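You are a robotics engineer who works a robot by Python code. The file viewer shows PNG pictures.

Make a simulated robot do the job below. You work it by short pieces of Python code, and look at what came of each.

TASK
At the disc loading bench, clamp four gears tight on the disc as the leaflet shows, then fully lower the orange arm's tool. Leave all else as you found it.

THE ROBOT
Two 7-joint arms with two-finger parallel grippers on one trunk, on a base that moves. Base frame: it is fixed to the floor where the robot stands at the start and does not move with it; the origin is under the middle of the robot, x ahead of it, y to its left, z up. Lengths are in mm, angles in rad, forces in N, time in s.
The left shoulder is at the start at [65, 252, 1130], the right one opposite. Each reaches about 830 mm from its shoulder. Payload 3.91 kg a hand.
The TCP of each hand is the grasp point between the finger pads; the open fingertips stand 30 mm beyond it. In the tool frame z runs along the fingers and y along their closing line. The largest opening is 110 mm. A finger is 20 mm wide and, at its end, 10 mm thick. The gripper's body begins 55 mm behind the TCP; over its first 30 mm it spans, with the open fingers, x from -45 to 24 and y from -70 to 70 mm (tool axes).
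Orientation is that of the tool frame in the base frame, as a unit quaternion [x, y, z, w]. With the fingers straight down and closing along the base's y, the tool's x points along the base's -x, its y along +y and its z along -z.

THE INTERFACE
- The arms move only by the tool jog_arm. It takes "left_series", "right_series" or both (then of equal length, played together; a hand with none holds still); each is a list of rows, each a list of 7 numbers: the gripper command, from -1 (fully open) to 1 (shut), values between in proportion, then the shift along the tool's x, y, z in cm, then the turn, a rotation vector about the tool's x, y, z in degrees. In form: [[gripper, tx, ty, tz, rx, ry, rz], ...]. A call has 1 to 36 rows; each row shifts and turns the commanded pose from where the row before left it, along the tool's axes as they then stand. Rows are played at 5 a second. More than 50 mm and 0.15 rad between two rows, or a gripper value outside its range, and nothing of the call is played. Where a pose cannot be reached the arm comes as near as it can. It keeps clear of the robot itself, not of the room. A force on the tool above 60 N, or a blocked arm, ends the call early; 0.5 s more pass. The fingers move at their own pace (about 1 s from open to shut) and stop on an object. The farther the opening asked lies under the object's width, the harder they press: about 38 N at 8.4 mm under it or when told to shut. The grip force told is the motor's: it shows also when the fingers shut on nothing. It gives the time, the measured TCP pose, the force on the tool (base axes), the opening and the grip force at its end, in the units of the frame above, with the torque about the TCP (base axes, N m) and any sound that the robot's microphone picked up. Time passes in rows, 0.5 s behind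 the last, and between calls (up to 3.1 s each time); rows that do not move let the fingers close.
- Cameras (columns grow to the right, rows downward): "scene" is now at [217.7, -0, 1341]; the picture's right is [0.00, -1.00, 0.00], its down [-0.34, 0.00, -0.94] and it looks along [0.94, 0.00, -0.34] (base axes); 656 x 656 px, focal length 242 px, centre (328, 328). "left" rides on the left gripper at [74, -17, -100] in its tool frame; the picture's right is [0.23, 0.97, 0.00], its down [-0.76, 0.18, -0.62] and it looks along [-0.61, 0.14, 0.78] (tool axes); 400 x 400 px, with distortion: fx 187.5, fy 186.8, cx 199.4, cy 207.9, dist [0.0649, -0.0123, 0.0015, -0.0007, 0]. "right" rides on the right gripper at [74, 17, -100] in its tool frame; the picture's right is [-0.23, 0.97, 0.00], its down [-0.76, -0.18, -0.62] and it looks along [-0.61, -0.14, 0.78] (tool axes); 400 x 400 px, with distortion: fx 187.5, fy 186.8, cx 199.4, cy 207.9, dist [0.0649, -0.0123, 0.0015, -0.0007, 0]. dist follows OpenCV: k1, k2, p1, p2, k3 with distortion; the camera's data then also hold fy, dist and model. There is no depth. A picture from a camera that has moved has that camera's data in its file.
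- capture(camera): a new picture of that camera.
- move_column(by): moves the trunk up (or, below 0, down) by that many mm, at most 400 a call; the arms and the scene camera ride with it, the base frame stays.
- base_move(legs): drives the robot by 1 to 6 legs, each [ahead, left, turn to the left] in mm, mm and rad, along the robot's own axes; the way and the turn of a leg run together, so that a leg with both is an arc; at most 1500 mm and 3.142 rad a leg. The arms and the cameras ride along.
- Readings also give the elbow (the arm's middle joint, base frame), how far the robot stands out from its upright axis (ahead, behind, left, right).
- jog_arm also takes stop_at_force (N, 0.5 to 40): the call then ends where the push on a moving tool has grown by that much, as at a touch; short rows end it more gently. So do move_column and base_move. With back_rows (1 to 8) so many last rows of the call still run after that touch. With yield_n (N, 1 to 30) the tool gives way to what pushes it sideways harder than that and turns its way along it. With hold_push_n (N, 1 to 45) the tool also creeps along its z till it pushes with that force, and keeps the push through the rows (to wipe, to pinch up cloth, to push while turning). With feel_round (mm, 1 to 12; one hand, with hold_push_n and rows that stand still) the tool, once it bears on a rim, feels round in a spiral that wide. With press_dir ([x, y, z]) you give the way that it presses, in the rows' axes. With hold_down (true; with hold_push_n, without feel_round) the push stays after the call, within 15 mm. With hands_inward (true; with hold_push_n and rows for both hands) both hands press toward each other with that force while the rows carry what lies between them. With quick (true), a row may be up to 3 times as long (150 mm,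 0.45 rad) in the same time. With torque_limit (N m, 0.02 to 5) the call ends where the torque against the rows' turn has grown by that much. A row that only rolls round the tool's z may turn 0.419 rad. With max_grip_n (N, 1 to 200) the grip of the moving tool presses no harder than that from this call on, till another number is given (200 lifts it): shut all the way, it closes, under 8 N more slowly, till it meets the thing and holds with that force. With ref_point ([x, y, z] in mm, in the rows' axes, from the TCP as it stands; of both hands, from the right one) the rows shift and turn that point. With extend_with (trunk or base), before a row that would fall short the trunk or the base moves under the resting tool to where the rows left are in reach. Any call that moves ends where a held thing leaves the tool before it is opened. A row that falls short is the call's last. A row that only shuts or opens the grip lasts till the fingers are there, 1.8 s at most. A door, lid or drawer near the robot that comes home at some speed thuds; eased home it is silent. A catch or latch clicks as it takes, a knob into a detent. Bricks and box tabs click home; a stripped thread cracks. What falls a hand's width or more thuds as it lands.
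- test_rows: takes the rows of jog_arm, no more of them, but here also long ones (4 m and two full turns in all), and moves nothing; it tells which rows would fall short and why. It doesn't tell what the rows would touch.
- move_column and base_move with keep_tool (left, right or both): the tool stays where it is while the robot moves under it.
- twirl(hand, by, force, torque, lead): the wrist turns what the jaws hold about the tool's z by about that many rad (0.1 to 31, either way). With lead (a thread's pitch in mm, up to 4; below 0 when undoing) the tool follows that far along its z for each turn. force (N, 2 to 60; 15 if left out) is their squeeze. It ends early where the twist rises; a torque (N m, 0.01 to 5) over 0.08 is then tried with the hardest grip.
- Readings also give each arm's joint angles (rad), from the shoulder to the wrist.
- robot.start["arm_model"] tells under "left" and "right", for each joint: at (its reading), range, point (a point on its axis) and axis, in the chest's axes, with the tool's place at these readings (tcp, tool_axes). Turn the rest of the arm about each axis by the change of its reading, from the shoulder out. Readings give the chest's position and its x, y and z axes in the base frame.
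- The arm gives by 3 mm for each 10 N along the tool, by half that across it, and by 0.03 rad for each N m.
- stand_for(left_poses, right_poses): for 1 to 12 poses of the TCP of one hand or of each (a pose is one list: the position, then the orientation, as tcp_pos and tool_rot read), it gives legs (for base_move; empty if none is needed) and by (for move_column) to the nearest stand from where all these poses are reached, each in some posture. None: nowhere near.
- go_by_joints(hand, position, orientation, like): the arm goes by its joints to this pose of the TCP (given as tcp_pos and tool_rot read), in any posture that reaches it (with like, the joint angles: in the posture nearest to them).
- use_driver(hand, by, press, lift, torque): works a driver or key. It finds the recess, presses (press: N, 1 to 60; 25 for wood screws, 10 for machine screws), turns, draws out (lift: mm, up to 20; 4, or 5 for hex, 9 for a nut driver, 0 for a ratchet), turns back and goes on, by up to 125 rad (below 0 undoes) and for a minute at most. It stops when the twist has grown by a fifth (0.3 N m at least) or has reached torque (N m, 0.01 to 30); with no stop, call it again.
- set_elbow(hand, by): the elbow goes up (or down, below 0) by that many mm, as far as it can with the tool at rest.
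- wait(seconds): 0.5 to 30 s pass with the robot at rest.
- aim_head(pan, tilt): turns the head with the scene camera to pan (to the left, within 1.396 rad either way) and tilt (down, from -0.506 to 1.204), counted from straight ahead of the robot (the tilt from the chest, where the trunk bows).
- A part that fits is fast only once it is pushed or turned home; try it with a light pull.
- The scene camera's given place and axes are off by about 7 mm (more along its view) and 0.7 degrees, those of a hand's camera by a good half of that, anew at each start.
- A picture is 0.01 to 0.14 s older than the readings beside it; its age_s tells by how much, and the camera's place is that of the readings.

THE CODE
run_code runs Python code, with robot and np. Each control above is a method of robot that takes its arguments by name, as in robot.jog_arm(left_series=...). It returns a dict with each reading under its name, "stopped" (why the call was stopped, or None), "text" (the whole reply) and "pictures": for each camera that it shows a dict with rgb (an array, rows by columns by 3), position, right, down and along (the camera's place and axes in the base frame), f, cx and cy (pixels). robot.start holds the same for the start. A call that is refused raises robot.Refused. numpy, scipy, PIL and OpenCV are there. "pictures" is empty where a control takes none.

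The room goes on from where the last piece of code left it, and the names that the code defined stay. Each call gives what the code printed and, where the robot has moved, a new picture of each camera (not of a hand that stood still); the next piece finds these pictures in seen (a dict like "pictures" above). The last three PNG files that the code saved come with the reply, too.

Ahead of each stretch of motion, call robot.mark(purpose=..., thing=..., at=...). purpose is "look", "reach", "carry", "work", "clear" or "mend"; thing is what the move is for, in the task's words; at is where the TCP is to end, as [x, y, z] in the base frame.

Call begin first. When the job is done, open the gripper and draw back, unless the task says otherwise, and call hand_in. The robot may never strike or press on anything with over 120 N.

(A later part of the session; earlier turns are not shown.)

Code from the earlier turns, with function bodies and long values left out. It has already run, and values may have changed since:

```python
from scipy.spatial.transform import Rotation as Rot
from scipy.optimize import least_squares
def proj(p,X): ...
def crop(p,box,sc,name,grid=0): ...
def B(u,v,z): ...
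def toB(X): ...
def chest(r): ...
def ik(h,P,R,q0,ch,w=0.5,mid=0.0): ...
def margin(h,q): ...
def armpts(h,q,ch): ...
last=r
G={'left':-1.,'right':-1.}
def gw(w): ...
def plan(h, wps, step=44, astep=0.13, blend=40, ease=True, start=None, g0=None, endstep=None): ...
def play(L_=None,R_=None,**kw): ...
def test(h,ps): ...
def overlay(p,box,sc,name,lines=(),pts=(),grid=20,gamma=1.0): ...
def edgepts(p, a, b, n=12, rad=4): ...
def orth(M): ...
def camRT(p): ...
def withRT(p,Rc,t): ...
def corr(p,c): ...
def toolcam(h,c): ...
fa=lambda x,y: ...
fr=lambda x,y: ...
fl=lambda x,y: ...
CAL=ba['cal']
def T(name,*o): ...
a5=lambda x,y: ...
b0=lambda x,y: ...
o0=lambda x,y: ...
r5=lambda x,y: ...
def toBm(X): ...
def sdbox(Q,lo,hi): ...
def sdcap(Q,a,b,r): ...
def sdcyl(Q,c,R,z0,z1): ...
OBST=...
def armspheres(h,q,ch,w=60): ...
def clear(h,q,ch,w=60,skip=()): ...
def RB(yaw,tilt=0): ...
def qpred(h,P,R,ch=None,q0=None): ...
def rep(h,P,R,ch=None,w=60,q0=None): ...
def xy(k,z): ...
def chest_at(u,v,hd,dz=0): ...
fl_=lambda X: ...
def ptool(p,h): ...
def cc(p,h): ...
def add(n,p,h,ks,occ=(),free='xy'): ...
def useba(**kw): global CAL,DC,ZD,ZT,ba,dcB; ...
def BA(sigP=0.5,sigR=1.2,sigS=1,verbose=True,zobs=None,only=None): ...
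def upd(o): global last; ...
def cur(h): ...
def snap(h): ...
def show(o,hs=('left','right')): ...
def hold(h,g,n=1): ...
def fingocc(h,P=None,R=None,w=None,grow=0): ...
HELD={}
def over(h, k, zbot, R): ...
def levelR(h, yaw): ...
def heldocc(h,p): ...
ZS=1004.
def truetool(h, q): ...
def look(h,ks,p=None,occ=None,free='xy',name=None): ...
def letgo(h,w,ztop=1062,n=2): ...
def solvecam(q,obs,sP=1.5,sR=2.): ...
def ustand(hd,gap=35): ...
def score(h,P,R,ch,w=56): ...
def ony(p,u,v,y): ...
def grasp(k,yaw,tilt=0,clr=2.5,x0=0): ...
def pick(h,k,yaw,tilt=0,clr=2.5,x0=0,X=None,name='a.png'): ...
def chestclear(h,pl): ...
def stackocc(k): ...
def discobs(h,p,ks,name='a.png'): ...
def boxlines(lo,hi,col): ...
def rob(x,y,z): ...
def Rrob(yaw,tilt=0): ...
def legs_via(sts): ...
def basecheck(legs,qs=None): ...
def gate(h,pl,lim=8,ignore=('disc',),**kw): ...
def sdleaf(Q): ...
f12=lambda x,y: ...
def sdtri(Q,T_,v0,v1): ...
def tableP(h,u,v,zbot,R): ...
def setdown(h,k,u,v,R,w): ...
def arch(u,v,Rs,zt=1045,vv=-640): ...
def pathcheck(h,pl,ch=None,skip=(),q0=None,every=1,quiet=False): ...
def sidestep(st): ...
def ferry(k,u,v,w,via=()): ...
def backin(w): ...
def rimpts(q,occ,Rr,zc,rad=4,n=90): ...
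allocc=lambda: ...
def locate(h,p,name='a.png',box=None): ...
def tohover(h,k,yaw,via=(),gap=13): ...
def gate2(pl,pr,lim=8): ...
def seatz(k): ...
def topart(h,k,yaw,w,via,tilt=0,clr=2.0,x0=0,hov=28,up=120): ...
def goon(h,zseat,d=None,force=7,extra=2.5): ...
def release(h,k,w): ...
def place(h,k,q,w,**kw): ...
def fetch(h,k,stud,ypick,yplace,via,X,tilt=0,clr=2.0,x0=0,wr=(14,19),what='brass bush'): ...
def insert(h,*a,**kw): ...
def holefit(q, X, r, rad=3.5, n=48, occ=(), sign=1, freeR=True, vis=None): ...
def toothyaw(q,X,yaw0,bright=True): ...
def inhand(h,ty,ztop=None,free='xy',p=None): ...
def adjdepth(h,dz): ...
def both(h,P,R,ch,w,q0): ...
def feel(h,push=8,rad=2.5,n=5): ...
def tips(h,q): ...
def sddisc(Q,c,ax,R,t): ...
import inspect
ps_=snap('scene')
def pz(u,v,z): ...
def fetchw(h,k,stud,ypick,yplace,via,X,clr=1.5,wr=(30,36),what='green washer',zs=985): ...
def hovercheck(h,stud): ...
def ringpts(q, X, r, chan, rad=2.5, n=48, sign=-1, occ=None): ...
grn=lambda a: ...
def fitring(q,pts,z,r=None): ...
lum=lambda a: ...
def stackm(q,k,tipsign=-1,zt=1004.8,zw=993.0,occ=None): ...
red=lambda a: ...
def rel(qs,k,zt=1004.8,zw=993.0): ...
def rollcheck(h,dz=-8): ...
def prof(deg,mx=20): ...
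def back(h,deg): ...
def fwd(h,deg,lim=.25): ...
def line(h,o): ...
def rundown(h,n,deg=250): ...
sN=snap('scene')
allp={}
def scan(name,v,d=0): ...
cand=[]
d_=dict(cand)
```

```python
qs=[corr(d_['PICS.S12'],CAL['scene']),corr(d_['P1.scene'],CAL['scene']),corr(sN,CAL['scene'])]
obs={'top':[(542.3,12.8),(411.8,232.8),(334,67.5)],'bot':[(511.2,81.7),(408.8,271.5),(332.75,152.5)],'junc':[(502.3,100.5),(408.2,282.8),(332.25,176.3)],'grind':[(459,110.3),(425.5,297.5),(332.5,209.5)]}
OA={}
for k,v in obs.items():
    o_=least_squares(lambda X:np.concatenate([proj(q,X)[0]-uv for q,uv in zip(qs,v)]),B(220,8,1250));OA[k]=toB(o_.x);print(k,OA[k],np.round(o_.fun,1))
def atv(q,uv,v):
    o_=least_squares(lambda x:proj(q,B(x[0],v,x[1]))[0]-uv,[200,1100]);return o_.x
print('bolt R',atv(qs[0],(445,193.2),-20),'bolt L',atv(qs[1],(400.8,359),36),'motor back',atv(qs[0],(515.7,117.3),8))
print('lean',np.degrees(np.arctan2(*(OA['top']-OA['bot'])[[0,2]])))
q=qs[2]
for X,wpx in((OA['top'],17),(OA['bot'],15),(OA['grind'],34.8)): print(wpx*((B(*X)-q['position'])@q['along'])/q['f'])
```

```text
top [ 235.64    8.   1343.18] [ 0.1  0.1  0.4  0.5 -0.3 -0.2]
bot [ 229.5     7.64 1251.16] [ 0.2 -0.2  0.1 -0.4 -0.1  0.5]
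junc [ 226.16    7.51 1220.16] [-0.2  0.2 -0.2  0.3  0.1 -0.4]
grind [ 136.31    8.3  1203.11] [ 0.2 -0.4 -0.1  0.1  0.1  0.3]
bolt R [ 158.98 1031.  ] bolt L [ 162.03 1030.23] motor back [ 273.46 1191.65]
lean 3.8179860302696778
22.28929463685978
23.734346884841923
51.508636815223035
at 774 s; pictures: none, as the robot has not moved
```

```python
HG=B(160.3,8,1031);Vv=B(0,1,0)-B(0,0,0);Uu=B(1,0,0)-B(0,0,0);Zz=np.array([0,0,1.])
def swing(deg): return Rot.from_rotvec(-Vv*np.radians(deg))
print(toB(HG+swing(95).apply(B(136.3,8,1203)-HG)))
hd0=Uu*np.sin(np.radians(4.5))+Zz*np.cos(np.radians(4.5));GP=B(232.2,7.8,1290)
def hpose(deg,side=1,gp=None,back_=0):
    z=-Vv;x=-hd0*side;R0=Rot.from_matrix(np.c_[x,np.cross(z,x),z]);S=swing(deg)
    return HG+S.apply((GP if gp is None else gp)-HG)+Vv*back_,S*R0
OBST['orange']=lambda Q:np.minimum.reduce([sdcap(Q,(160,8,1032),(218,8,1170),14),sdbox(Q,(205,-20,1160),(243,36,1224)),sdcap(Q,(190,8,1199),(258,8,1193),23),sdcap(Q,(140,8,1203),(190,8,1199),9),sddisc(Q,np.array([139,8,1203.]),(-1,0,.085),27,4),sdcap(Q,(226,8,1220),(235.6,8,1335),12)])
ch=chest(last)
for side in(1,-1):
    q0=np.array([1.9,.5,-1.5,1.,1.5,-1.4,0 if side==1 else -2.5])
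    print('side',side)
    for deg,bk in((0,75),(0,0),(20,0),(40,0),(60,0),(80,0),(95,0),(103,0),(95,60)):
        P,R=hpose(deg,side,back_=bk);q0,e=ik(h:='left',P,R,q0,ch,.3,.6)
        print(deg,bk,toB(P),'e %.1f'%e,q0,'m %.2f'%margin('left',q0),'elb',toB(armpts('left',q0,ch)[3]).round(),clear('left',q0,ch,45,skip=('orange',) if deg else ()))
```

```text
[ -8.95   8.   992.1 ]
side 1
0 75 [ 232.2   82.8 1290. ] e 0.0 [ 1.69  0.24 -0.51  0.95  2.07 -1.32 -0.9 ] m 0.64 elb [ -33.  336. 1145.] {'orange': (37, 'fing')}
0 0 [ 232.2    7.8 1290. ] e 0.0 [ 1.71  0.1  -0.52  0.9   1.99 -1.23 -0.9 ] m 0.50 elb [ -27.  289. 1149.] {'orange': (6, 'fing')}
20 0 [ 139.28    7.8  1298.97] e 0.0 [ 1.53  0.23 -0.53  1.48  1.88 -1.08 -0.9 ] m 0.64 elb [ -45.  334. 1092.] {}
40 0 [  48.9     7.8  1275.62] e 0.0 [ 1.37  0.34 -0.54  1.9   1.76 -0.96 -0.99] m 0.61 elb [ -72.  369. 1049.] {}
60 0 [ -28.05    7.8  1222.77] e 0.0 [ 1.18  0.44 -0.59  2.22  1.61 -0.85 -1.21] m 0.29 elb [-113.  399. 1005.] {}
80 0 [ -82.28    7.8  1146.78] e 0.0 [ 0.95  0.55 -0.69  2.4   1.5  -0.72 -1.63] m 0.12 elb [-172.  430.  964.] {}
95 0 [-103.98    7.8  1080.05] e 0.0 [ 0.78  0.62 -0.78  2.4   1.51 -0.62 -2.13] m 0.11 elb [-221.  450.  945.] {'disc': (18, 'hand')}
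103 0 [-108.24    7.8  1042.79] e 0.0 [ 0.67  0.62 -0.78  2.36  1.57 -0.61 -2.45] m 0.16 elb [-249.  449.  932.] {'disc': (11, 'hand')}
95 60 [-103.98   67.8  1080.05] e 0.0 [ 0.56  0.67 -0.46  2.44  1.76 -0.79 -2.32] m 0.08 elb [-276.  470.  936.] {'disc': (44, 'fing')}
side -1
0 75 [ 232.2   82.8 1290. ] e 116.2 [ 1.74  0.61 -0.99  1.68  1.57 -0.5  -3.  ] m 0.00 elb [ -71.  441. 1157.] {'orange': (24, 'fing')}
0 0 [ 232.2    7.8 1290. ] e 103.3 [ 1.87  0.5  -1.21  1.59  1.57 -0.33 -3.  ] m 0.00 elb [ -50.  406. 1189.] {'orange': (-13, 'fing')}
20 0 [ 139.28    7.8  1298.97] e 0.0 [ 2.29  0.55 -1.81  1.48  0.33  0.67 -1.86] m 0.68 elb [ -74.  421. 1294.] {}
40 0 [  48.9     7.8  1275.62] e 0.0 [ 2.08  0.73 -1.51  1.9  -0.12  0.39 -1.89] m 0.61 elb [ -91.  470. 1236.] {}
60 0 [ -28.05    7.8  1222.77] e 0.0 [ 1.87  0.82 -1.41  2.22 -0.58  0.2  -1.91] m 0.29 elb [-106.  494. 1186.] {}
80 0 [ -82.28    7.8  1146.78] e 0.0 [ 1.69  0.86 -1.5   2.4  -1.11  0.05 -1.96] m 0.12 elb [-122.  504. 1139.] {'disc': (63, 'hand')}
95 0 [-103.98    7.8  1080.05] e 0.0 [ 1.32  0.84 -1.37  2.4  -1.43  0.13 -2.18] m 0.11 elb [-154.  502. 1060.] {'disc': (6, 'hand')}
103 0 [-108.24    7.8  1042.79] e 0.0 [ 0.97  0.79 -1.12  2.36 -1.42  0.31 -2.5 ] m 0.16 elb [-199.  489.  994.] {'disc': (-5, 'hand')}
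95 60 [-103.98   67.8  1080.05] e 0.0 [ 0.73  0.86 -0.69  2.44 -1.24  0.56 -2.42] m 0.08 elb [-250.  514.  988.] {'disc': (44, 'fing')}
at 774 s; pictures: none, as the robot has not moved
```

```python
m=look('right',['nut4'])
robot.mark(purpose='reach',thing='knurled nut',at=fl_(grasp('nut4',.7,0,4.5,0)[0]))
o=pick('right','nut4',.7,0,4.5,0,m['nut4'],name='c.png');print(HELD)
P,R=cur('left');Pp,Rp=hpose(0,1,back_=70)
pl=plan('left',[(np.r_[P[:2],1060],),(B(-35,170,1085),RB(-3.4,0.05),gw(52)),(B(70,215,1150),RB(-2.4,.55)),(B(190,170,1260),RB(-1.75,1.2)),(Pp,Rp)],blend=35,astep=.14)
gate('left',pl);chestclear('left',pl)
P,R=cur('right');Rl=levelR('right',2.3);Ph=over('right','pBF',ZS+13,Rl)
pr=plan('right',[(P+[0,0,70],),(B(-60,-330,1040),RB(1.4,0)),(B(-52,-130,1082),RB(2.1,0)),(Ph+[0,0,18],Rl),(Ph,)],blend=45,astep=.12,step=34)
gate('right',pr);chestclear('right',pr)
gate2(pl,pr)
```

```text
right nut4 B [ -69.85 -482.14  816.71] moved [0.43 0.29 0.  ] [14.4   5.75 14.5  12.45]
t 776.0 stopped None
right B [ -68.61 -482.06  836.1 ] read [ -68.61 -482.06  836.1 ] ytr 0.699 0.003 0.001 F [0.1, -0.6, 0.6] M [-0.01, 0.02, 0.01] w 29.1 g 38.3
   q [1.344, 1.539, -1.508, 1.906, 1.368, -1.087, -0.291] elbowB [-328.55 -561.81 1174.7 ]
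  >> stops so far: 1
right nut top in tool [ 1.2   0.29 19.34] [14.4   5.75 14.5  14.47]
tcp [ -69.75 -482.23  836.05] aim [ -69.85 -482.14  836.25]
{'right': {'ty': 'nut', 'top': array([ 1.2 ,  0.29, 19.34]), 'axis': array([ 0., -0.,  1.]), 'h': 14.5}}
left rows 27 ikerr 0.0 marg 0.16 {'disc': (11, 'fing', (-50, 50, 1047)), 'orange': (35, 'fing', (232, 77, 1290))}
chest clearance 55
right rows 20 ikerr 0.0 marg 0.17 {'disc': (15, 'fing', (-50, -29, 1050))}
chest clearance 53
left rows 27 ikerr 0.0 marg 0.16 {'disc': (11, 'fing', (-50, 50, 1047)), 'orange': (35, 'fing', (232, 77, 1290))}
right rows 20 ikerr 0.0 marg 0.17 {'disc': (15, 'fing', (-50, -29, 1050))}
min hand distance 310 every row is in reach
at 776 s; pictures: scene, right, c.png
```

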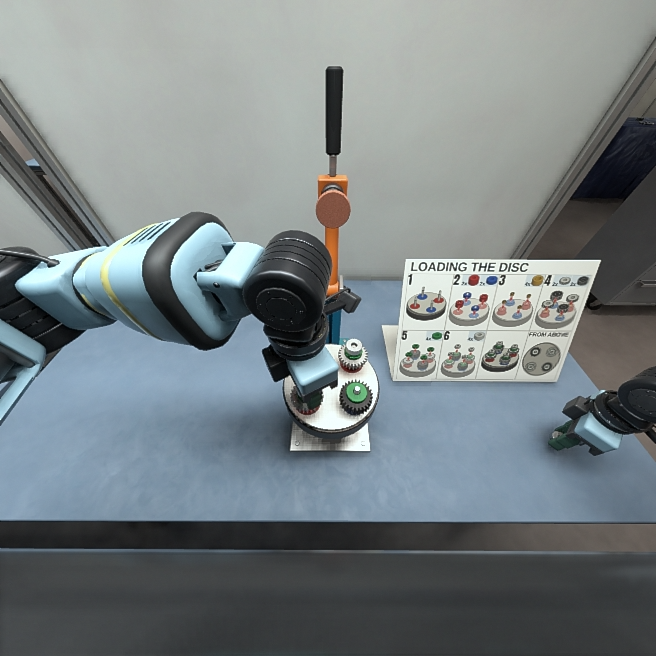

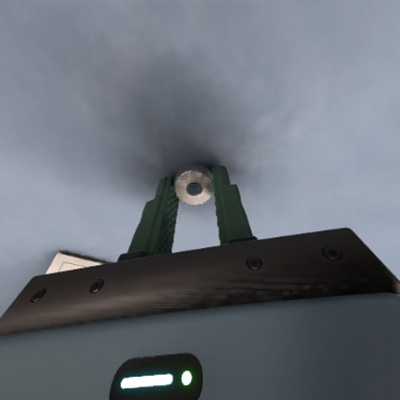

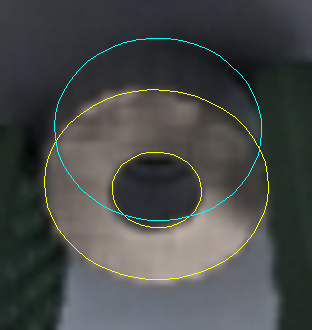

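```python
HELD['right']['top'][:2]=[.9,-.1]
robot.mark(purpose='carry',thing='knurled nut to its stud (the left hand reaches toward the orange arm\'s handle)',at=fl_(over('right','pBF',ZS-4,Rl)))
o=play(L_=pl,R_=pr);show(o)
q=hovercheck('right','pBF');qR=q
pH=snap('left');qH=cc(pH,'left');ln=lambda a,c:np.linspace(B(*a),B(*c),10)
overlay(qH,(0,0,400,400),2.5,'c.png',[(ln((229.5,7.7,1251),(235.6,8,1343)),'cyan')],grid=0)
```

```text
t 781.6 stopped None
left B [ 234.52   78.23 1290.3 ] read [ 234.52   78.23 1290.3 ] ytr -0.022 1.497 -1.551 F [-0.4, 0.8, -0.1] M [-0.01, -0.01, 0.02] w 51.8 g 0.1
   q [1.827, 0.358, -0.911, 0.925, 2.47, -1.176, -1.04] elbowB [ -36.41  364.03 1180.1 ]
right B [ -51.31  -29.67 1050.3 ] read [ -51.31  -29.67 1050.3 ] ytr 2.297 0.004 0.001 F [0.0, 0.2, -0.7] M [0.0, -0.02, 0.0] w 29.0 g 38.3
   q [1.913, 0.398, -1.403, 2.096, 1.644, -1.716, -0.602] elbowB [ -42.39 -336.04 1195.2 ]
  >> stops so far: 1
rim 31 corr [-1.13 -0.61  0.14 -0.12 -0.13  0.03] med res 0.06 world [ 1.17  0.2  -0.49]
circle [  32.83  -29.89 1004.  ] r 3.43 n 32 med 0.25
   tip pRB off [1.16 1.4  0.  ]
circle [  32.68   48.41 1004.  ] r 6.53 n 26 med 0.19
   tip pBB off [ 0.63 -1.93  0.  ]
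at 782 s; pictures: scene, right, left, a.png, b.png, c.png
```

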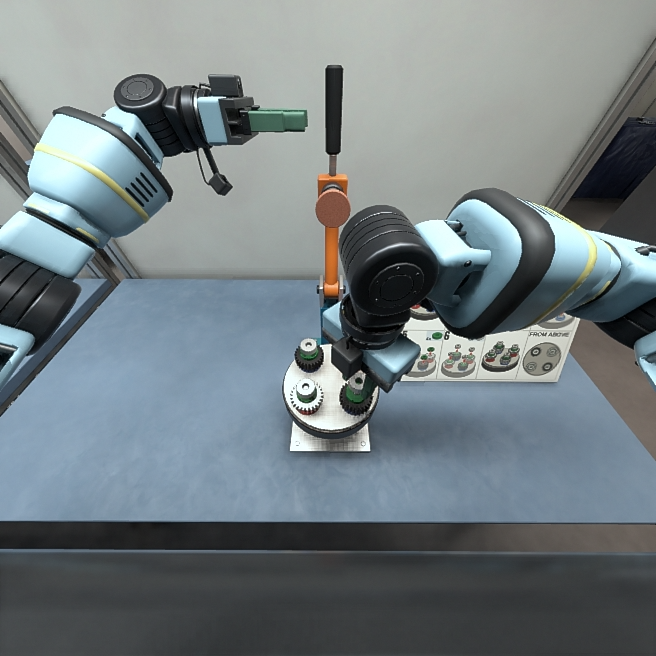

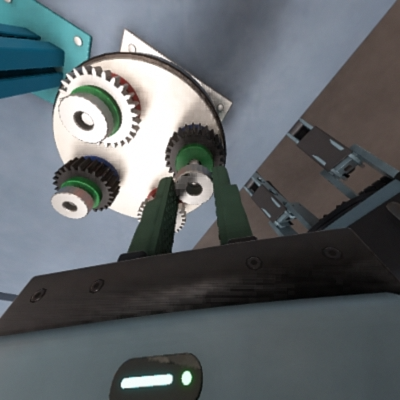

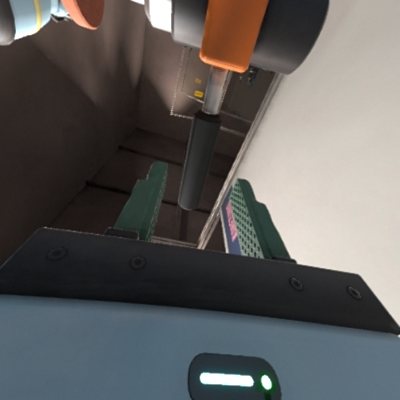

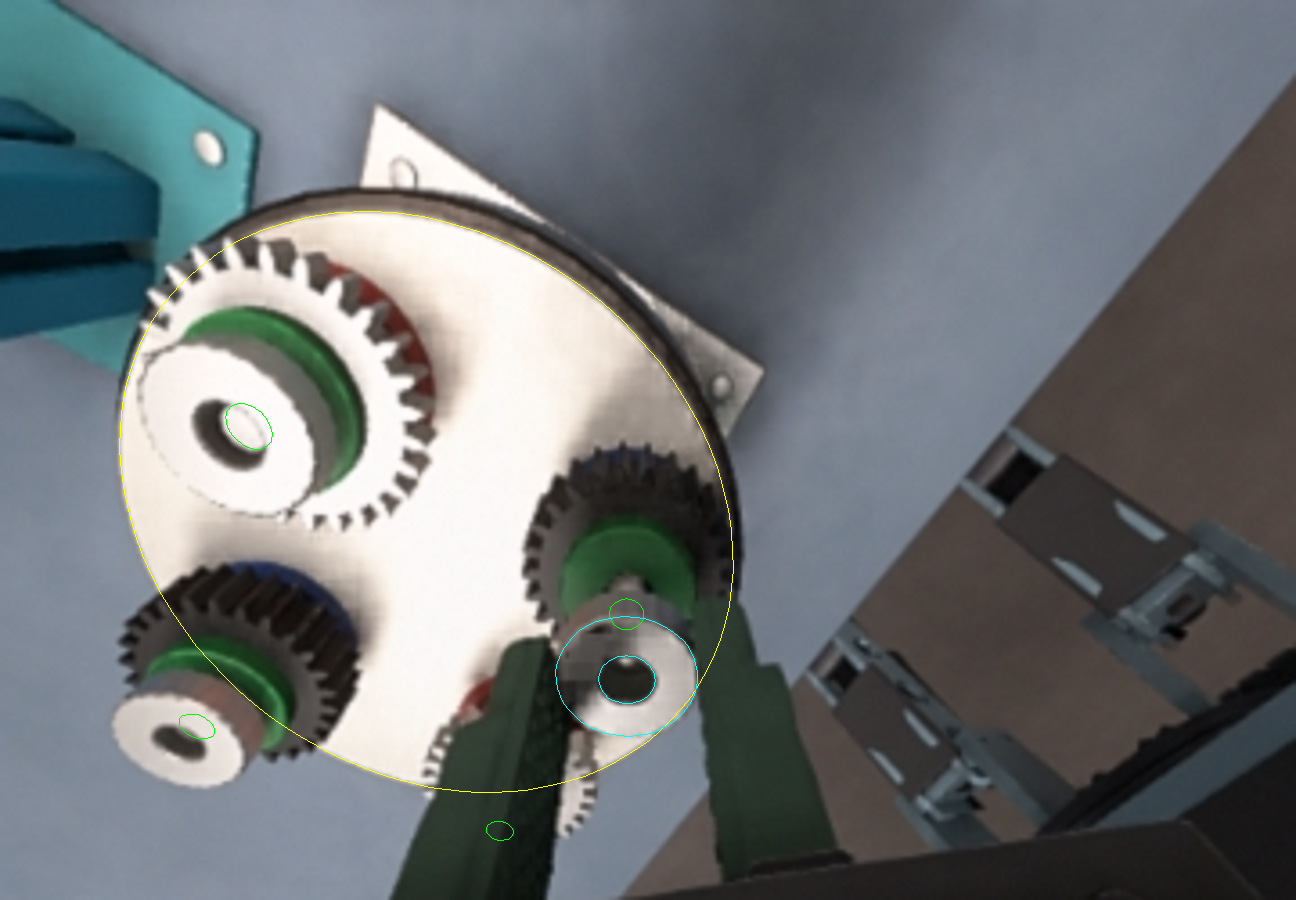

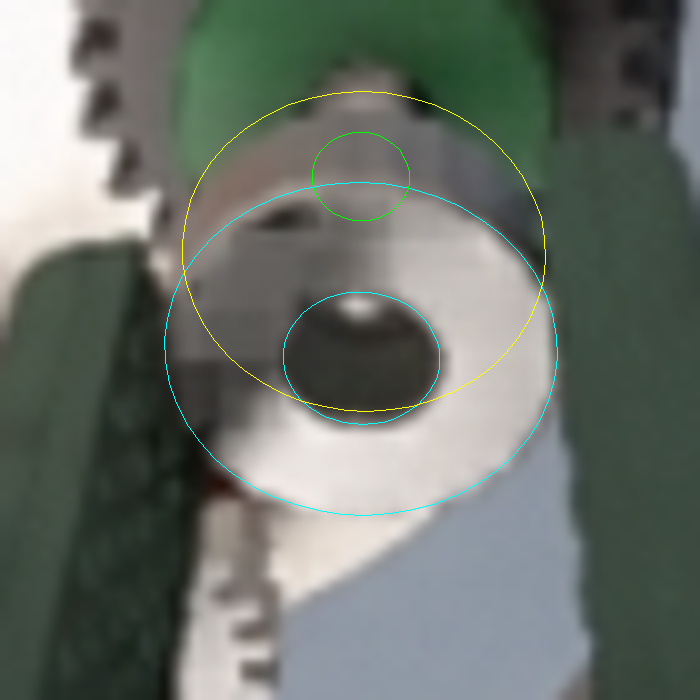

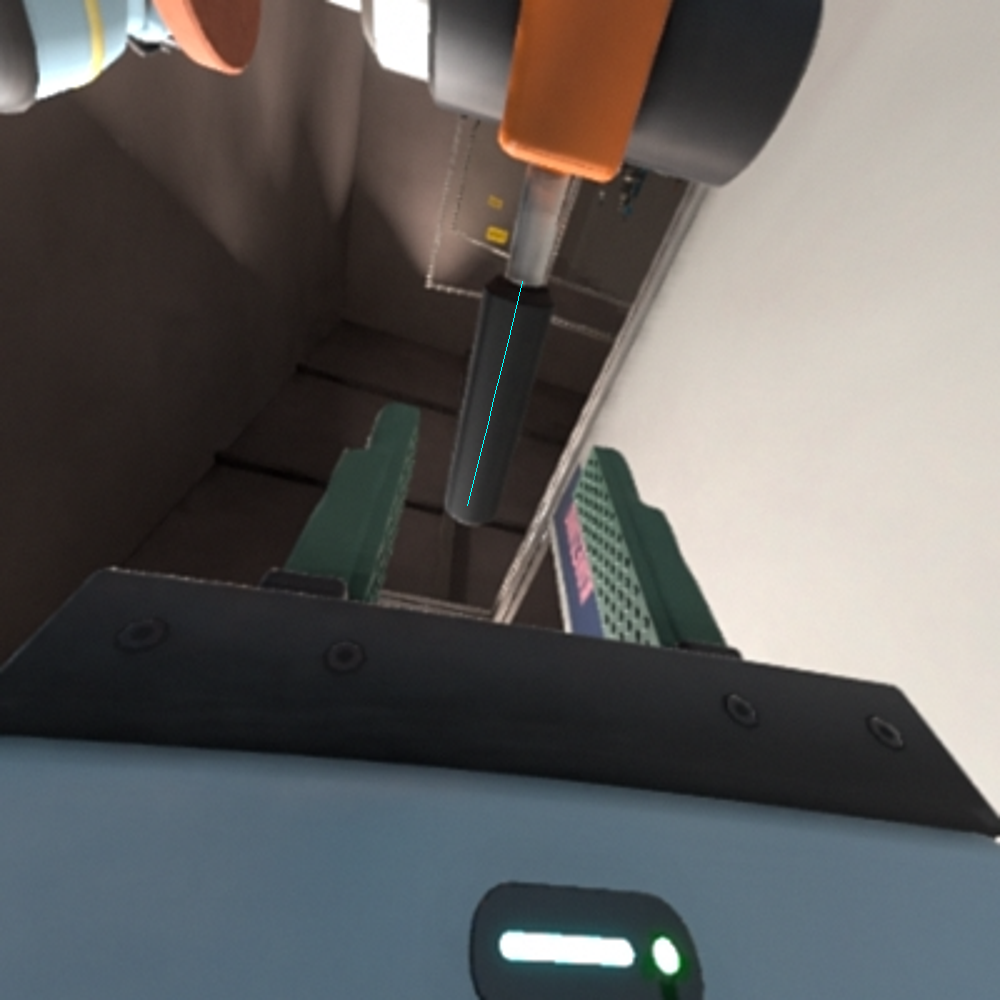

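```python
HELD['right']['top'][0]=.7
o,zb=insert('right','pBF',ZS-8,qR,force=5)
p=snap('right');crop(p,(160,125,240,225),10,'a.png')
assert 997.5<zb<1002.8 and np.linalg.norm(last['right_wrist_force'][:2])<4
rollcheck('right',0)
robot.mark(purpose='work',thing='screw the knurled nut down',at=fl_(cur('right')[0]-[0,0,6]))
rows=[[1,0,0,0,0,0,0]]*2+[[1,0,0,0,0,0,a] for a in prof(165)]
o=upd(robot.jog_arm(right_series=rows,hold_push_n=5,torque_limit=.3));show(o,['right'])
p=snap('right');crop(p,(160,125,240,225),10,'b.png')
```

```text
shift [ 0.94 -0.75 -8.56] turn [ 0.97 -2.   -0.  ]
t 783.1 stopped stopped in row 4 (right hand): the force on the tool changed by as much as was asked; the commanded pose now lies on the row's line, as far along as the tool got
right B [ -50.97  -29.41 1034.7 ] read [ -50.97  -29.41 1034.7 ] ytr 2.297 0.002 0.001 F [0.5, -0.2, -0.4] M [0.0, 0.03, -0.01] w 29.0 g 37.7
   q [1.887, 0.403, -1.424, 2.1, 1.607, -1.702, -0.607] elbowB [ -44.16 -339.01 1185.7 ]
  >> stops so far: 1
  >> stopped in row 4 (right hand): the force on the tool changed by as much as was asked; the commanded pose now lies on the row's line, as far along as the tool got
bottom at [ -50.46  -29.86 1000.86] seat 996.0
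roll {'disc': (0, 'fing', np.float64(-3.0))}
t 786.2 stopped None
right B [ -49.21  -31.8  1035.5 ] read [ -49.21  -31.8  1035.5 ] ytr -0.579 0.002 0.002 F [2.3, -2.5, 3.3] M [0.0, -0.04, 0.03] w 29.0 g 38.6
   q [1.866, 0.401, -1.405, 2.101, 1.59, -1.723, 2.271] elbowB [ -46.23 -334.65 1176.5 ]
  >> stops so far: 1
at 786 s; pictures: scene, right, a.png, b.png
```

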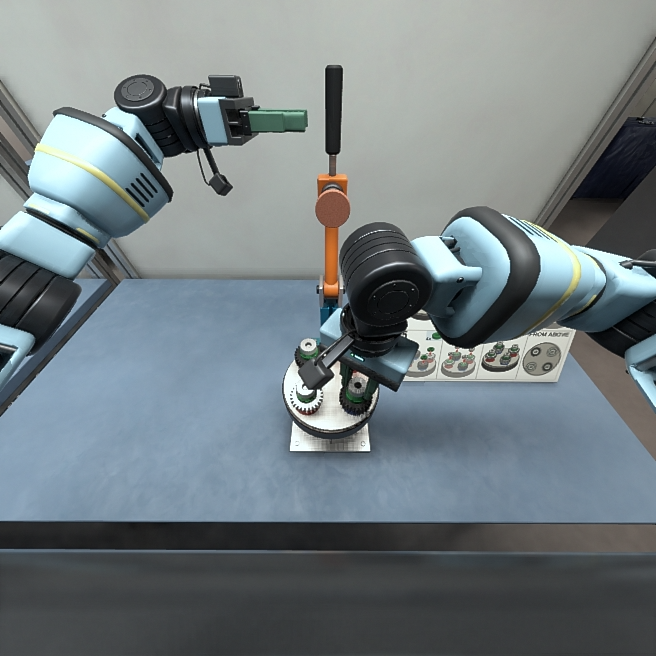

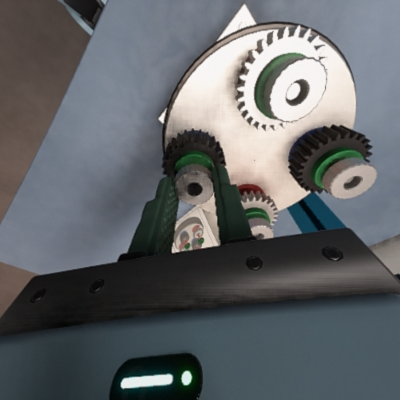

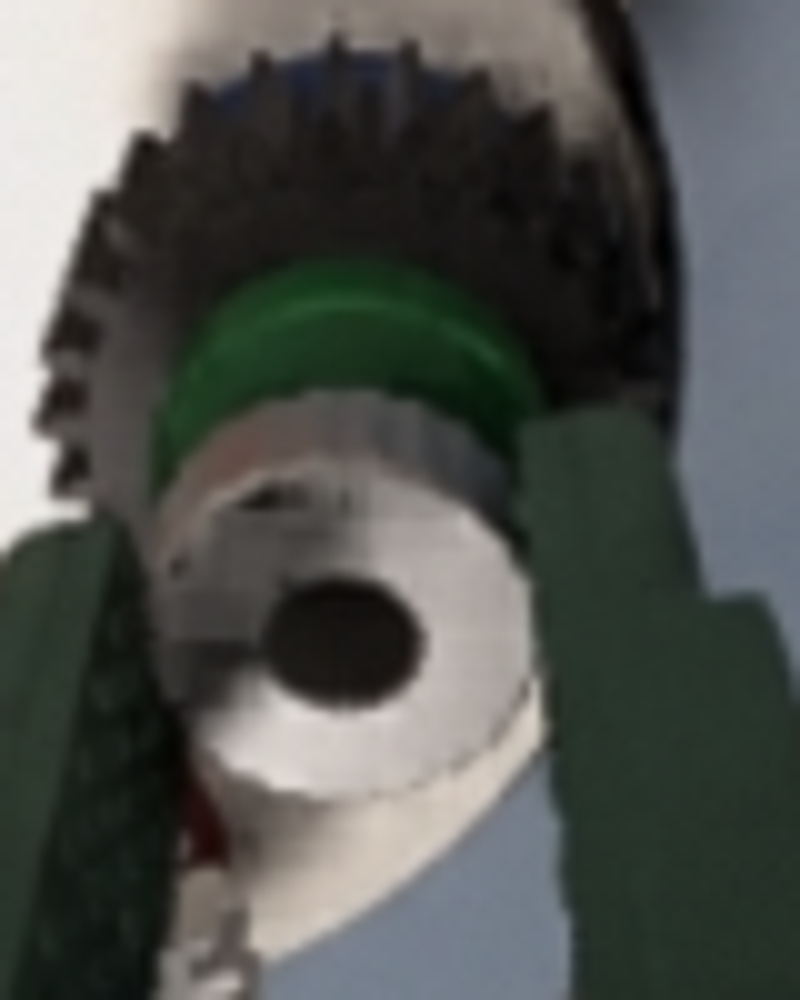

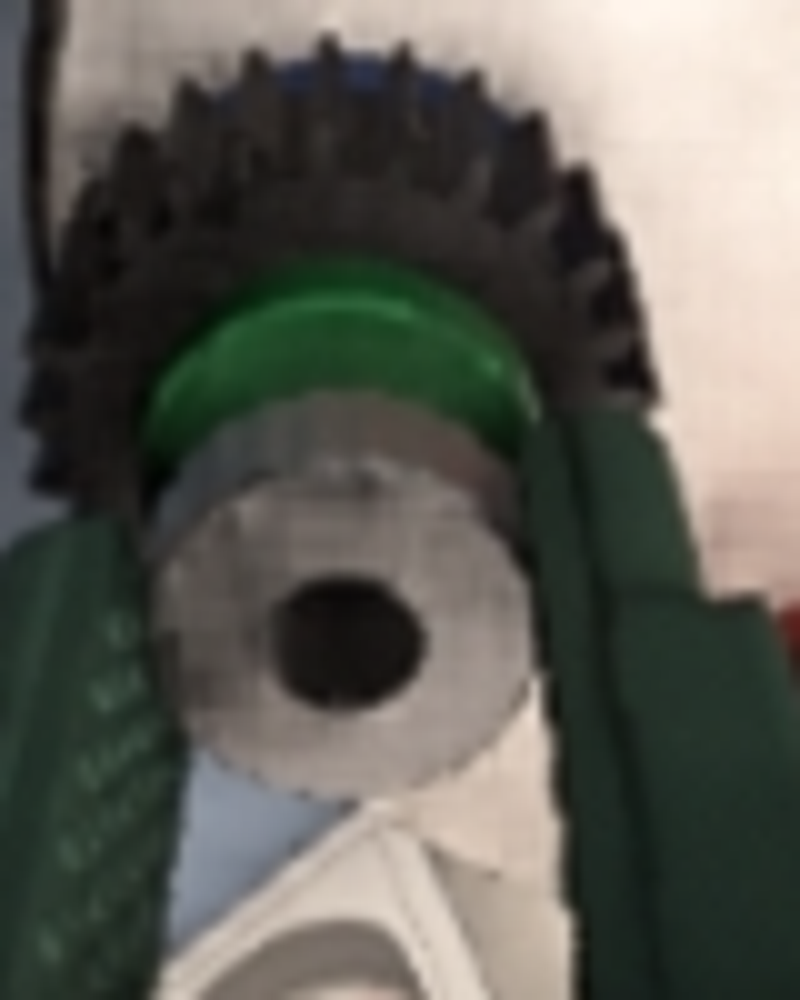

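```python
o=rundown('right',8)
p=snap('right');crop(p,(160,125,240,225),10,'b.png')
```

```text
t 790.5 B [ -49.01  -29.81 1034.9 ] F [-0.2, 0.1, -0.2] M [-0.03, 0.02, 0.0] w 28.5 q [-1.754, -2.098] None
t 793.9 B [ -50.07  -30.16 1033.5 ] F [-3.8, -0.6, -0.4] M [0.0, 0.03, 0.01] w 28.5 q [-1.73, 2.272] None
t 798.3 B [ -50.01  -30.47 1033.1 ] F [0.6, -1.3, -0.7] M [-0.04, -0.05, 0.0] w 28.8 q [-1.744, -2.093] None
t 802.0 B [ -49.3   -31.79 1032.8 ] F [1.4, 0.3, 2.8] M [0.06, -0.13, 0.02] w 29.0 q [-1.724, 2.272] None
t 806.3 B [ -49.65  -31.43 1032.6 ] F [2.3, -2.1, -0.4] M [-0.03, -0.09, 0.0] w 28.6 q [-1.747, -2.096] None
t 809.7 B [ -51.07  -31.42 1030.  ] F [3.1, 0.1, -0.3] M [-0.05, 0.02, 0.01] w 28.6 q [-1.721, 2.274] None
t 814.1 B [ -49.66  -30.82 1031.9 ] F [-0.5, 0.5, -0.8] M [0.1, 0.07, 0.05] w 28.6 q [-1.744, -2.094] None
t 817.6 B [ -48.79  -31.06 1029.9 ] F [2.0, 0.6, 2.7] M [0.01, 0.01, 0.0] w 28.6 q [-1.73, 2.269] None
t 822.1 B [ -49.01  -30.52 1029.9 ] F [-1.3, -1.5, 0.7] M [-0.07, -0.07, -0.02] w 28.5 q [-1.733, -2.101] None
t 825.6 B [ -50.11  -31.77 1028.2 ] F [-0.4, 1.3, -0.3] M [0.04, 0.04, 0.0] w 28.5 q [-1.73, 2.272] None
t 829.9 B [ -50.01  -31.78 1027.8 ] F [-0.1, -0.4, -0.5] M [-0.1, -0.04, 0.02] w 28.5 q [-1.74, -2.1] None
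t 831.3 B [ -49.81  -31.81 1027.7 ] F [-0.3, 0.8, 0.2] M [0.04, -0.02, -0.23] w 28.5 q [-1.74, -1.361] stopped in row 5 (right hand): the torque grew by the amount asked; the commanded pose is now the measured one
at 831 s; pictures: scene, right, b.png
```

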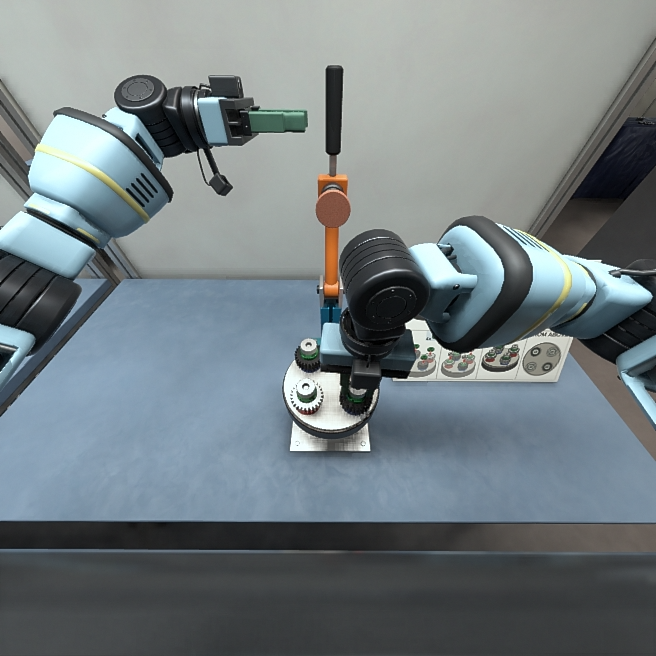

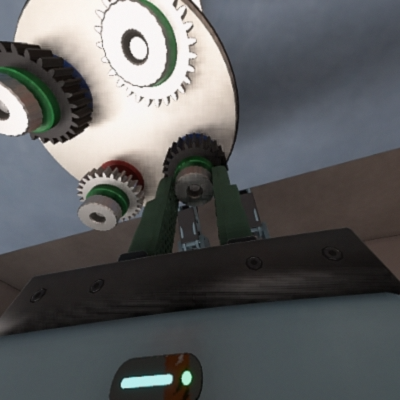

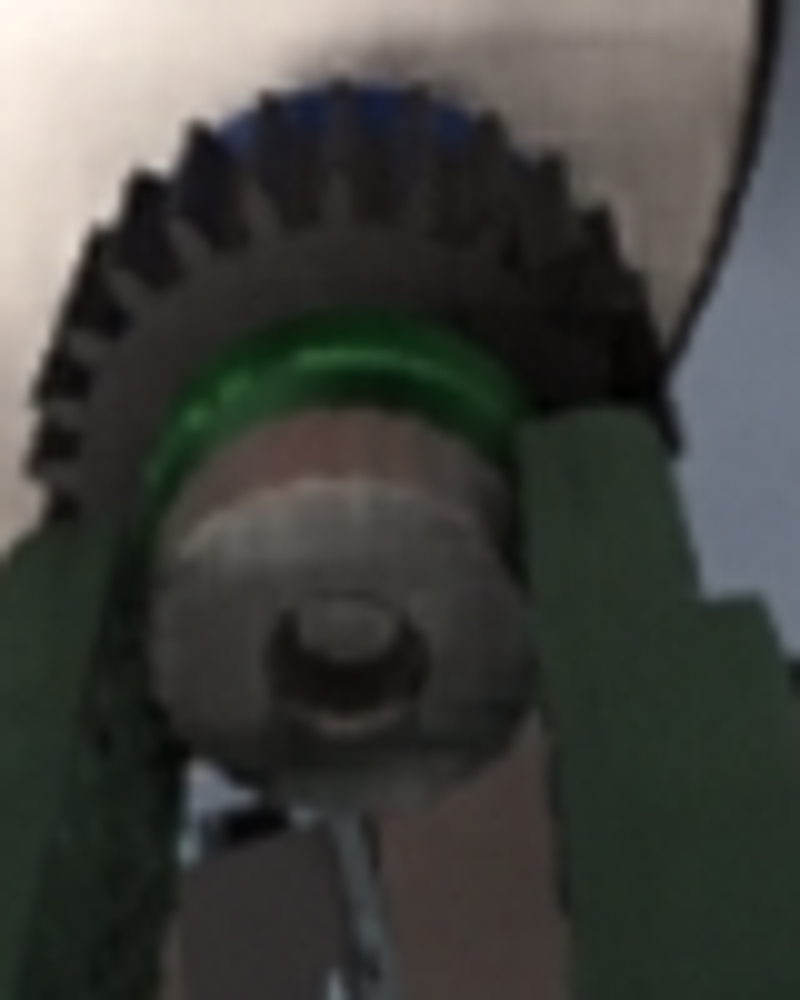

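```python
robot.mark(purpose='work',thing='tighten the knurled nut',at=fl_(cur('right')[0]))
o=upd(robot.jog_arm(right_series=[[1,0,0,0,0,0,a] for a in [3,6,8,8,8,8,7,6,4,2]]));line('right',o)
p=snap('right');crop(p,(160,125,240,225),10,'b.png');pN4=p
```

```text
t 833.6 B [ -50.23  -31.24 1027.8 ] F [-1.7, -0.1, -0.1] M [-0.01, 0.04, 0.37] w 28.9 q [-1.744, -0.339] None
at 834 s; pictures: scene, right, b.png
```

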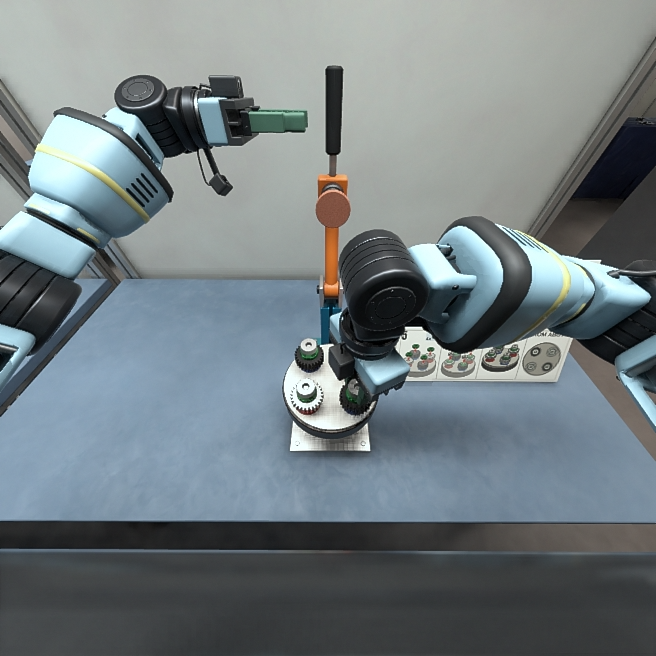

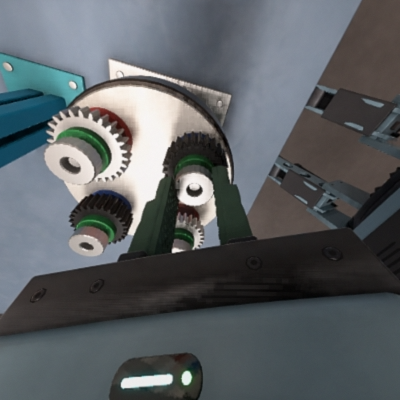

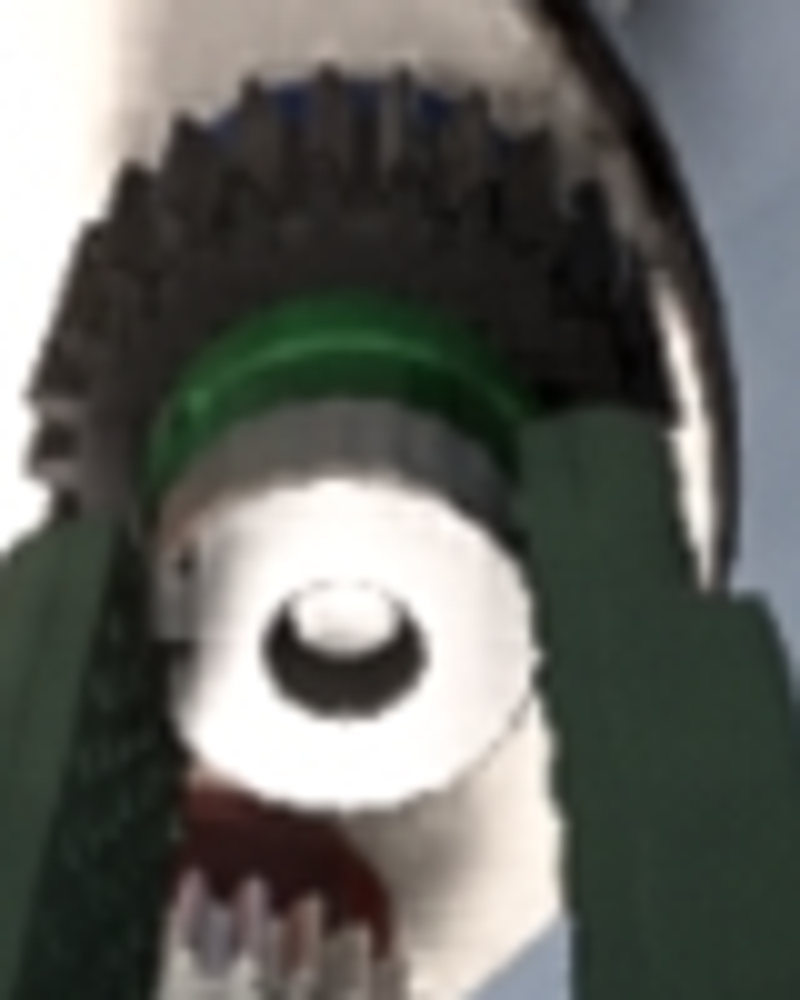

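```python
release('right','pBF',46)
P,R=cur('right')
pr=plan('right',[(np.r_[P[:2],1062],),(B(-55,-140,1085),RB(1.6,0)),(B(-60,-330,1075),RB(.9,0))],blend=35,astep=.14)
gate('right',pr);chestclear('right',pr)
Pg,Rg=hpose(0,1,gp=GP-Uu*.5)
pl=plan('left',[(Pg,Rg)],step=14)
w=pathcheck('left',pl);print(test('left',pl))
assert all(v[0]>8 or v[1]=='fing' for v in w.values())
robot.mark(purpose='reach',thing="the orange arm's handle (the right hand draws back from the nut)",at=fl_(Pg))
o=play(L_=pl,R_=pr);show(o)
pH=snap('left');qH=cc(pH,'left')
overlay(qH,(100,50,300,270),4.5,'c.png',[(ln((229.5,7.7,1251),(235.6,8,1343)),'cyan'),(np.array([cur('left')[0]+cur('left')[1].apply([x,0,0]) for x in np.linspace(-10,10,5)]),'red')],grid=0)
sN=snap('scene');crop(sN,(270,325,390,455),9,'a.png')
```

```text
right rows 12 ikerr 0.0 marg 0.20 {'disc': (10, 'fing', (-49, -29, 1046))}
chest clearance 57
left rows 8 ikerr 0.0 marg 0.40 {'orange': (10, 'fing', (233, 37, 1290))}
every row is in reach
t 836.9 stopped None
left B [ 229.71    8.87 1287.9 ] read [ 229.71    8.87 1287.9 ] ytr -0.026 1.487 -1.542 F [0.3, -0.4, -0.2] M [0.01, 0.0, 0.0] w 51.8 g 0.1
   q [1.824, 0.234, -0.925, 0.911, 2.41, -1.075, -1.018] elbowB [ -27.96  327.56 1180.3 ]
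right B [ -59.81 -330.17 1075.4 ] read [ -59.81 -330.17 1075.4 ] ytr 0.904 0.003 0.001 F [0.2, -0.7, 0.4] M [0.01, 0.01, 0.0] w 45.9 g 0.0
   q [1.869, 1.363, -1.262, 2.271, 1.73, -1.77, 0.012] elbowB [-266.75 -553.76 1198.9 ]
  >> stops so far: 1
at 837 s; pictures: scene, right, left, c.png, a.png
```

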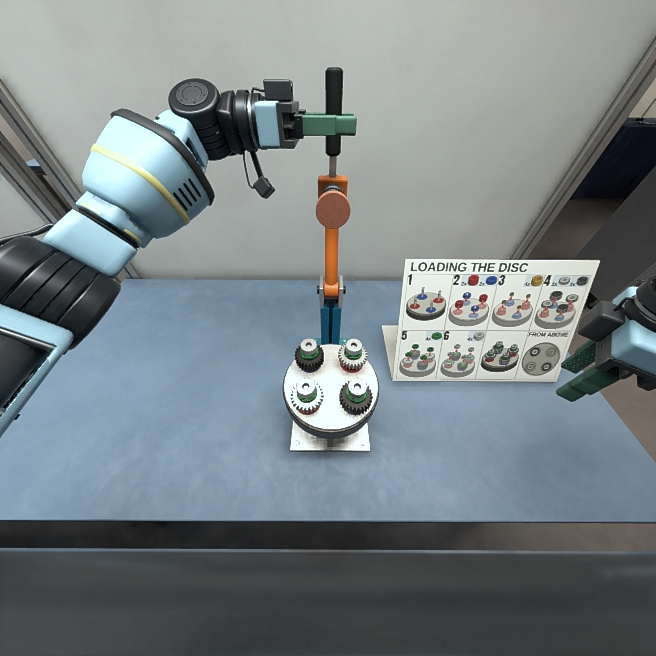

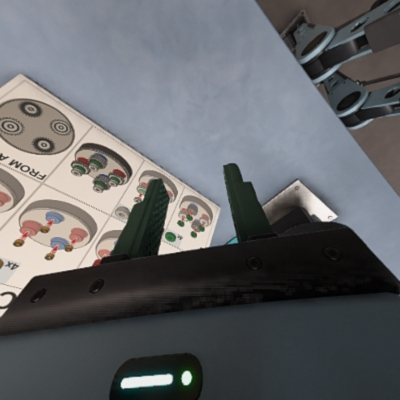

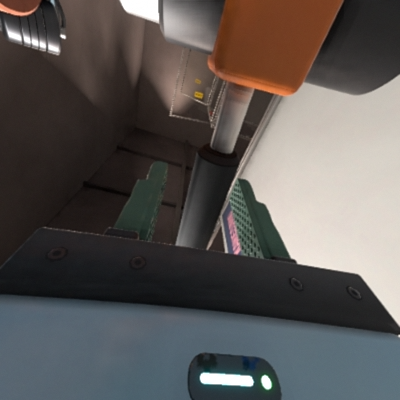

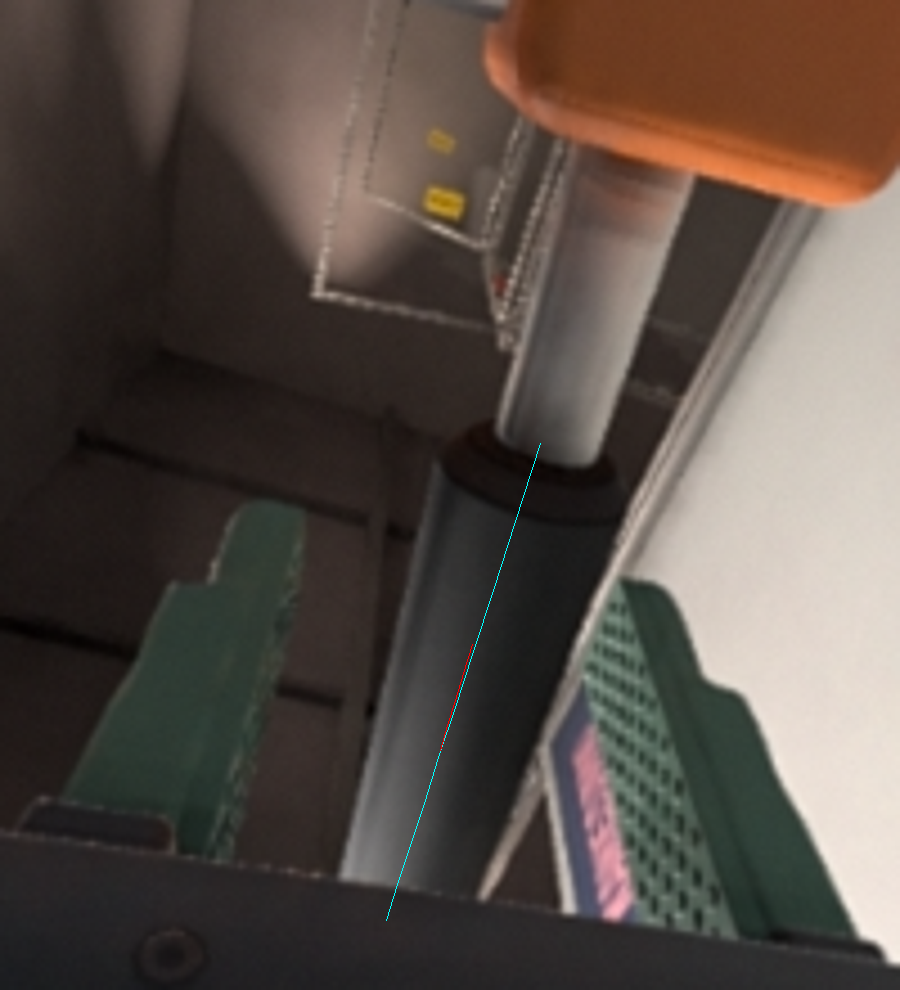

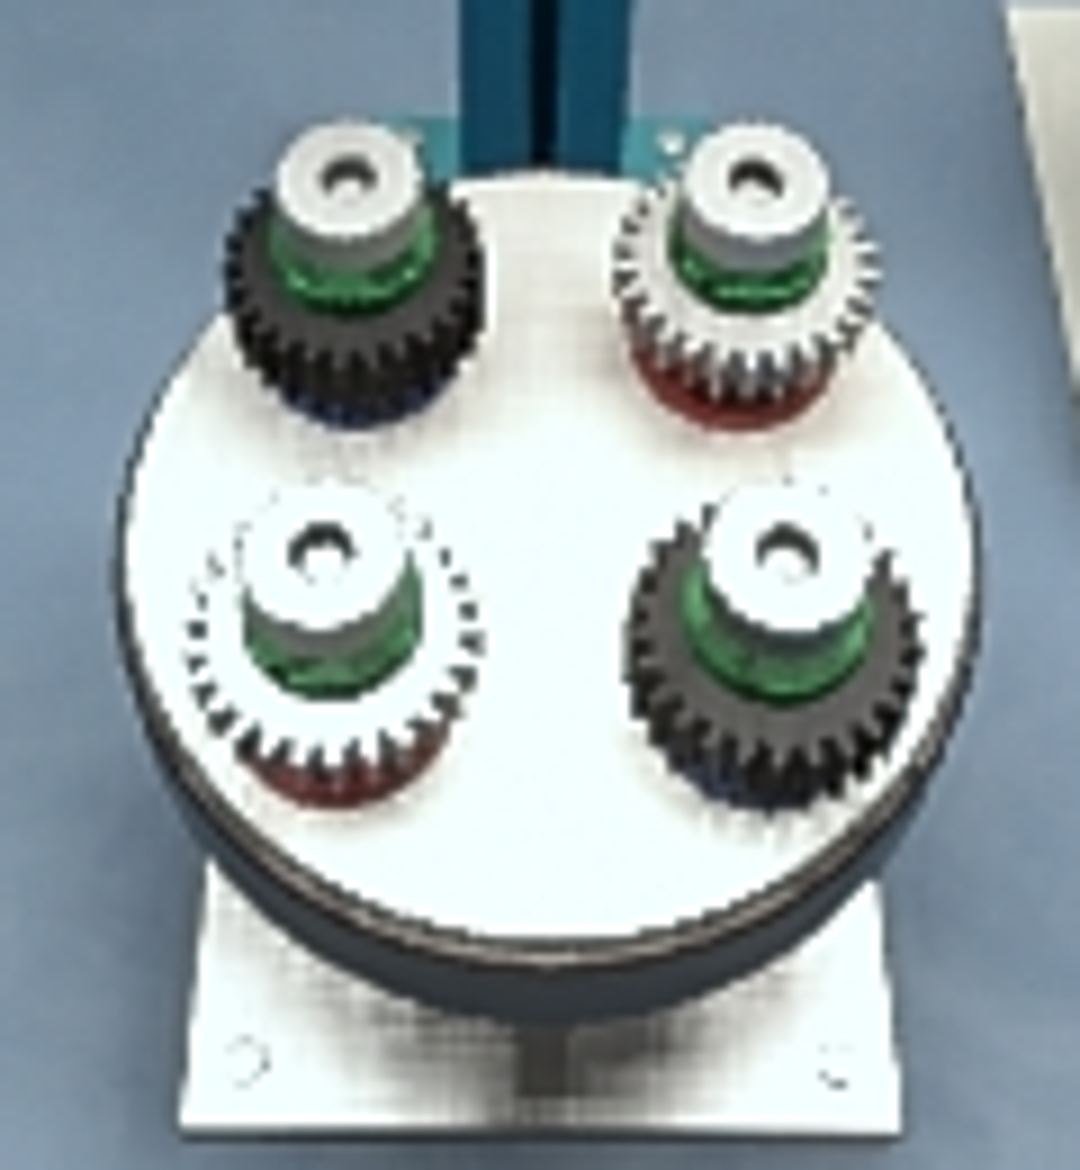

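```python
o=upd(robot.jog_arm(left_series=[[1,0,0,0,0,0,0]],max_grip_n=15));G['left']=1;show(o,['left'])
P0h,R0h=cur('left')
def arc(d): S=swing(d);return HG+S.apply(P0h-HG),S*R0h,1
robot.mark(purpose='work',thing="lower the orange arm's tool",at=fl_(arc(95)[0]))
full=[arc(d) for d in np.arange(5,104,4.)]
w=pathcheck('left',full,skip=('orange',));print(test('left',full));chestclear('left',full)
o=play(L_=[arc(d) for d in(1,2.5,4.5,6.5,8.5,10)],stop_at_force=18);show(o,['left'])
```

```text
t 838.9 stopped None
left B [ 231.6     8.89 1289.87] read [ 230.65    7.11 1288.1 ] ytr -0.037 1.489 -1.535 F [2.6, 0.3, 1.7] M [0.03, 0.06, -0.14] w 23.9 g 15.3
   q [1.824, 0.234, -0.925, 0.911, 2.41, -1.075, -1.014] elbowB [ -27.96  327.56 1180.3 ]
  >> stops so far: 1
left rows 25 ikerr 0.0 marg 0.10 {'disc': (13, 'hand', (-107, 8, 1051))}
every row is in reach
chest clearance 42
t 841.1 stopped None
left B [ 186.68    7.28 1295.1 ] read [ 186.68    7.28 1295.1 ] ytr -3.144 1.485 1.579 F [5.6, -0.2, 0.8] M [0.02, 0.19, -0.07] w 23.9 g 15.7
   q [1.777, 0.354, -0.93, 1.23, 2.361, -0.925, -1.028] elbowB [ -37.36  365.79 1164.3 ]
  >> stops so far: 1
at 841 s; pictures: scene, left
```

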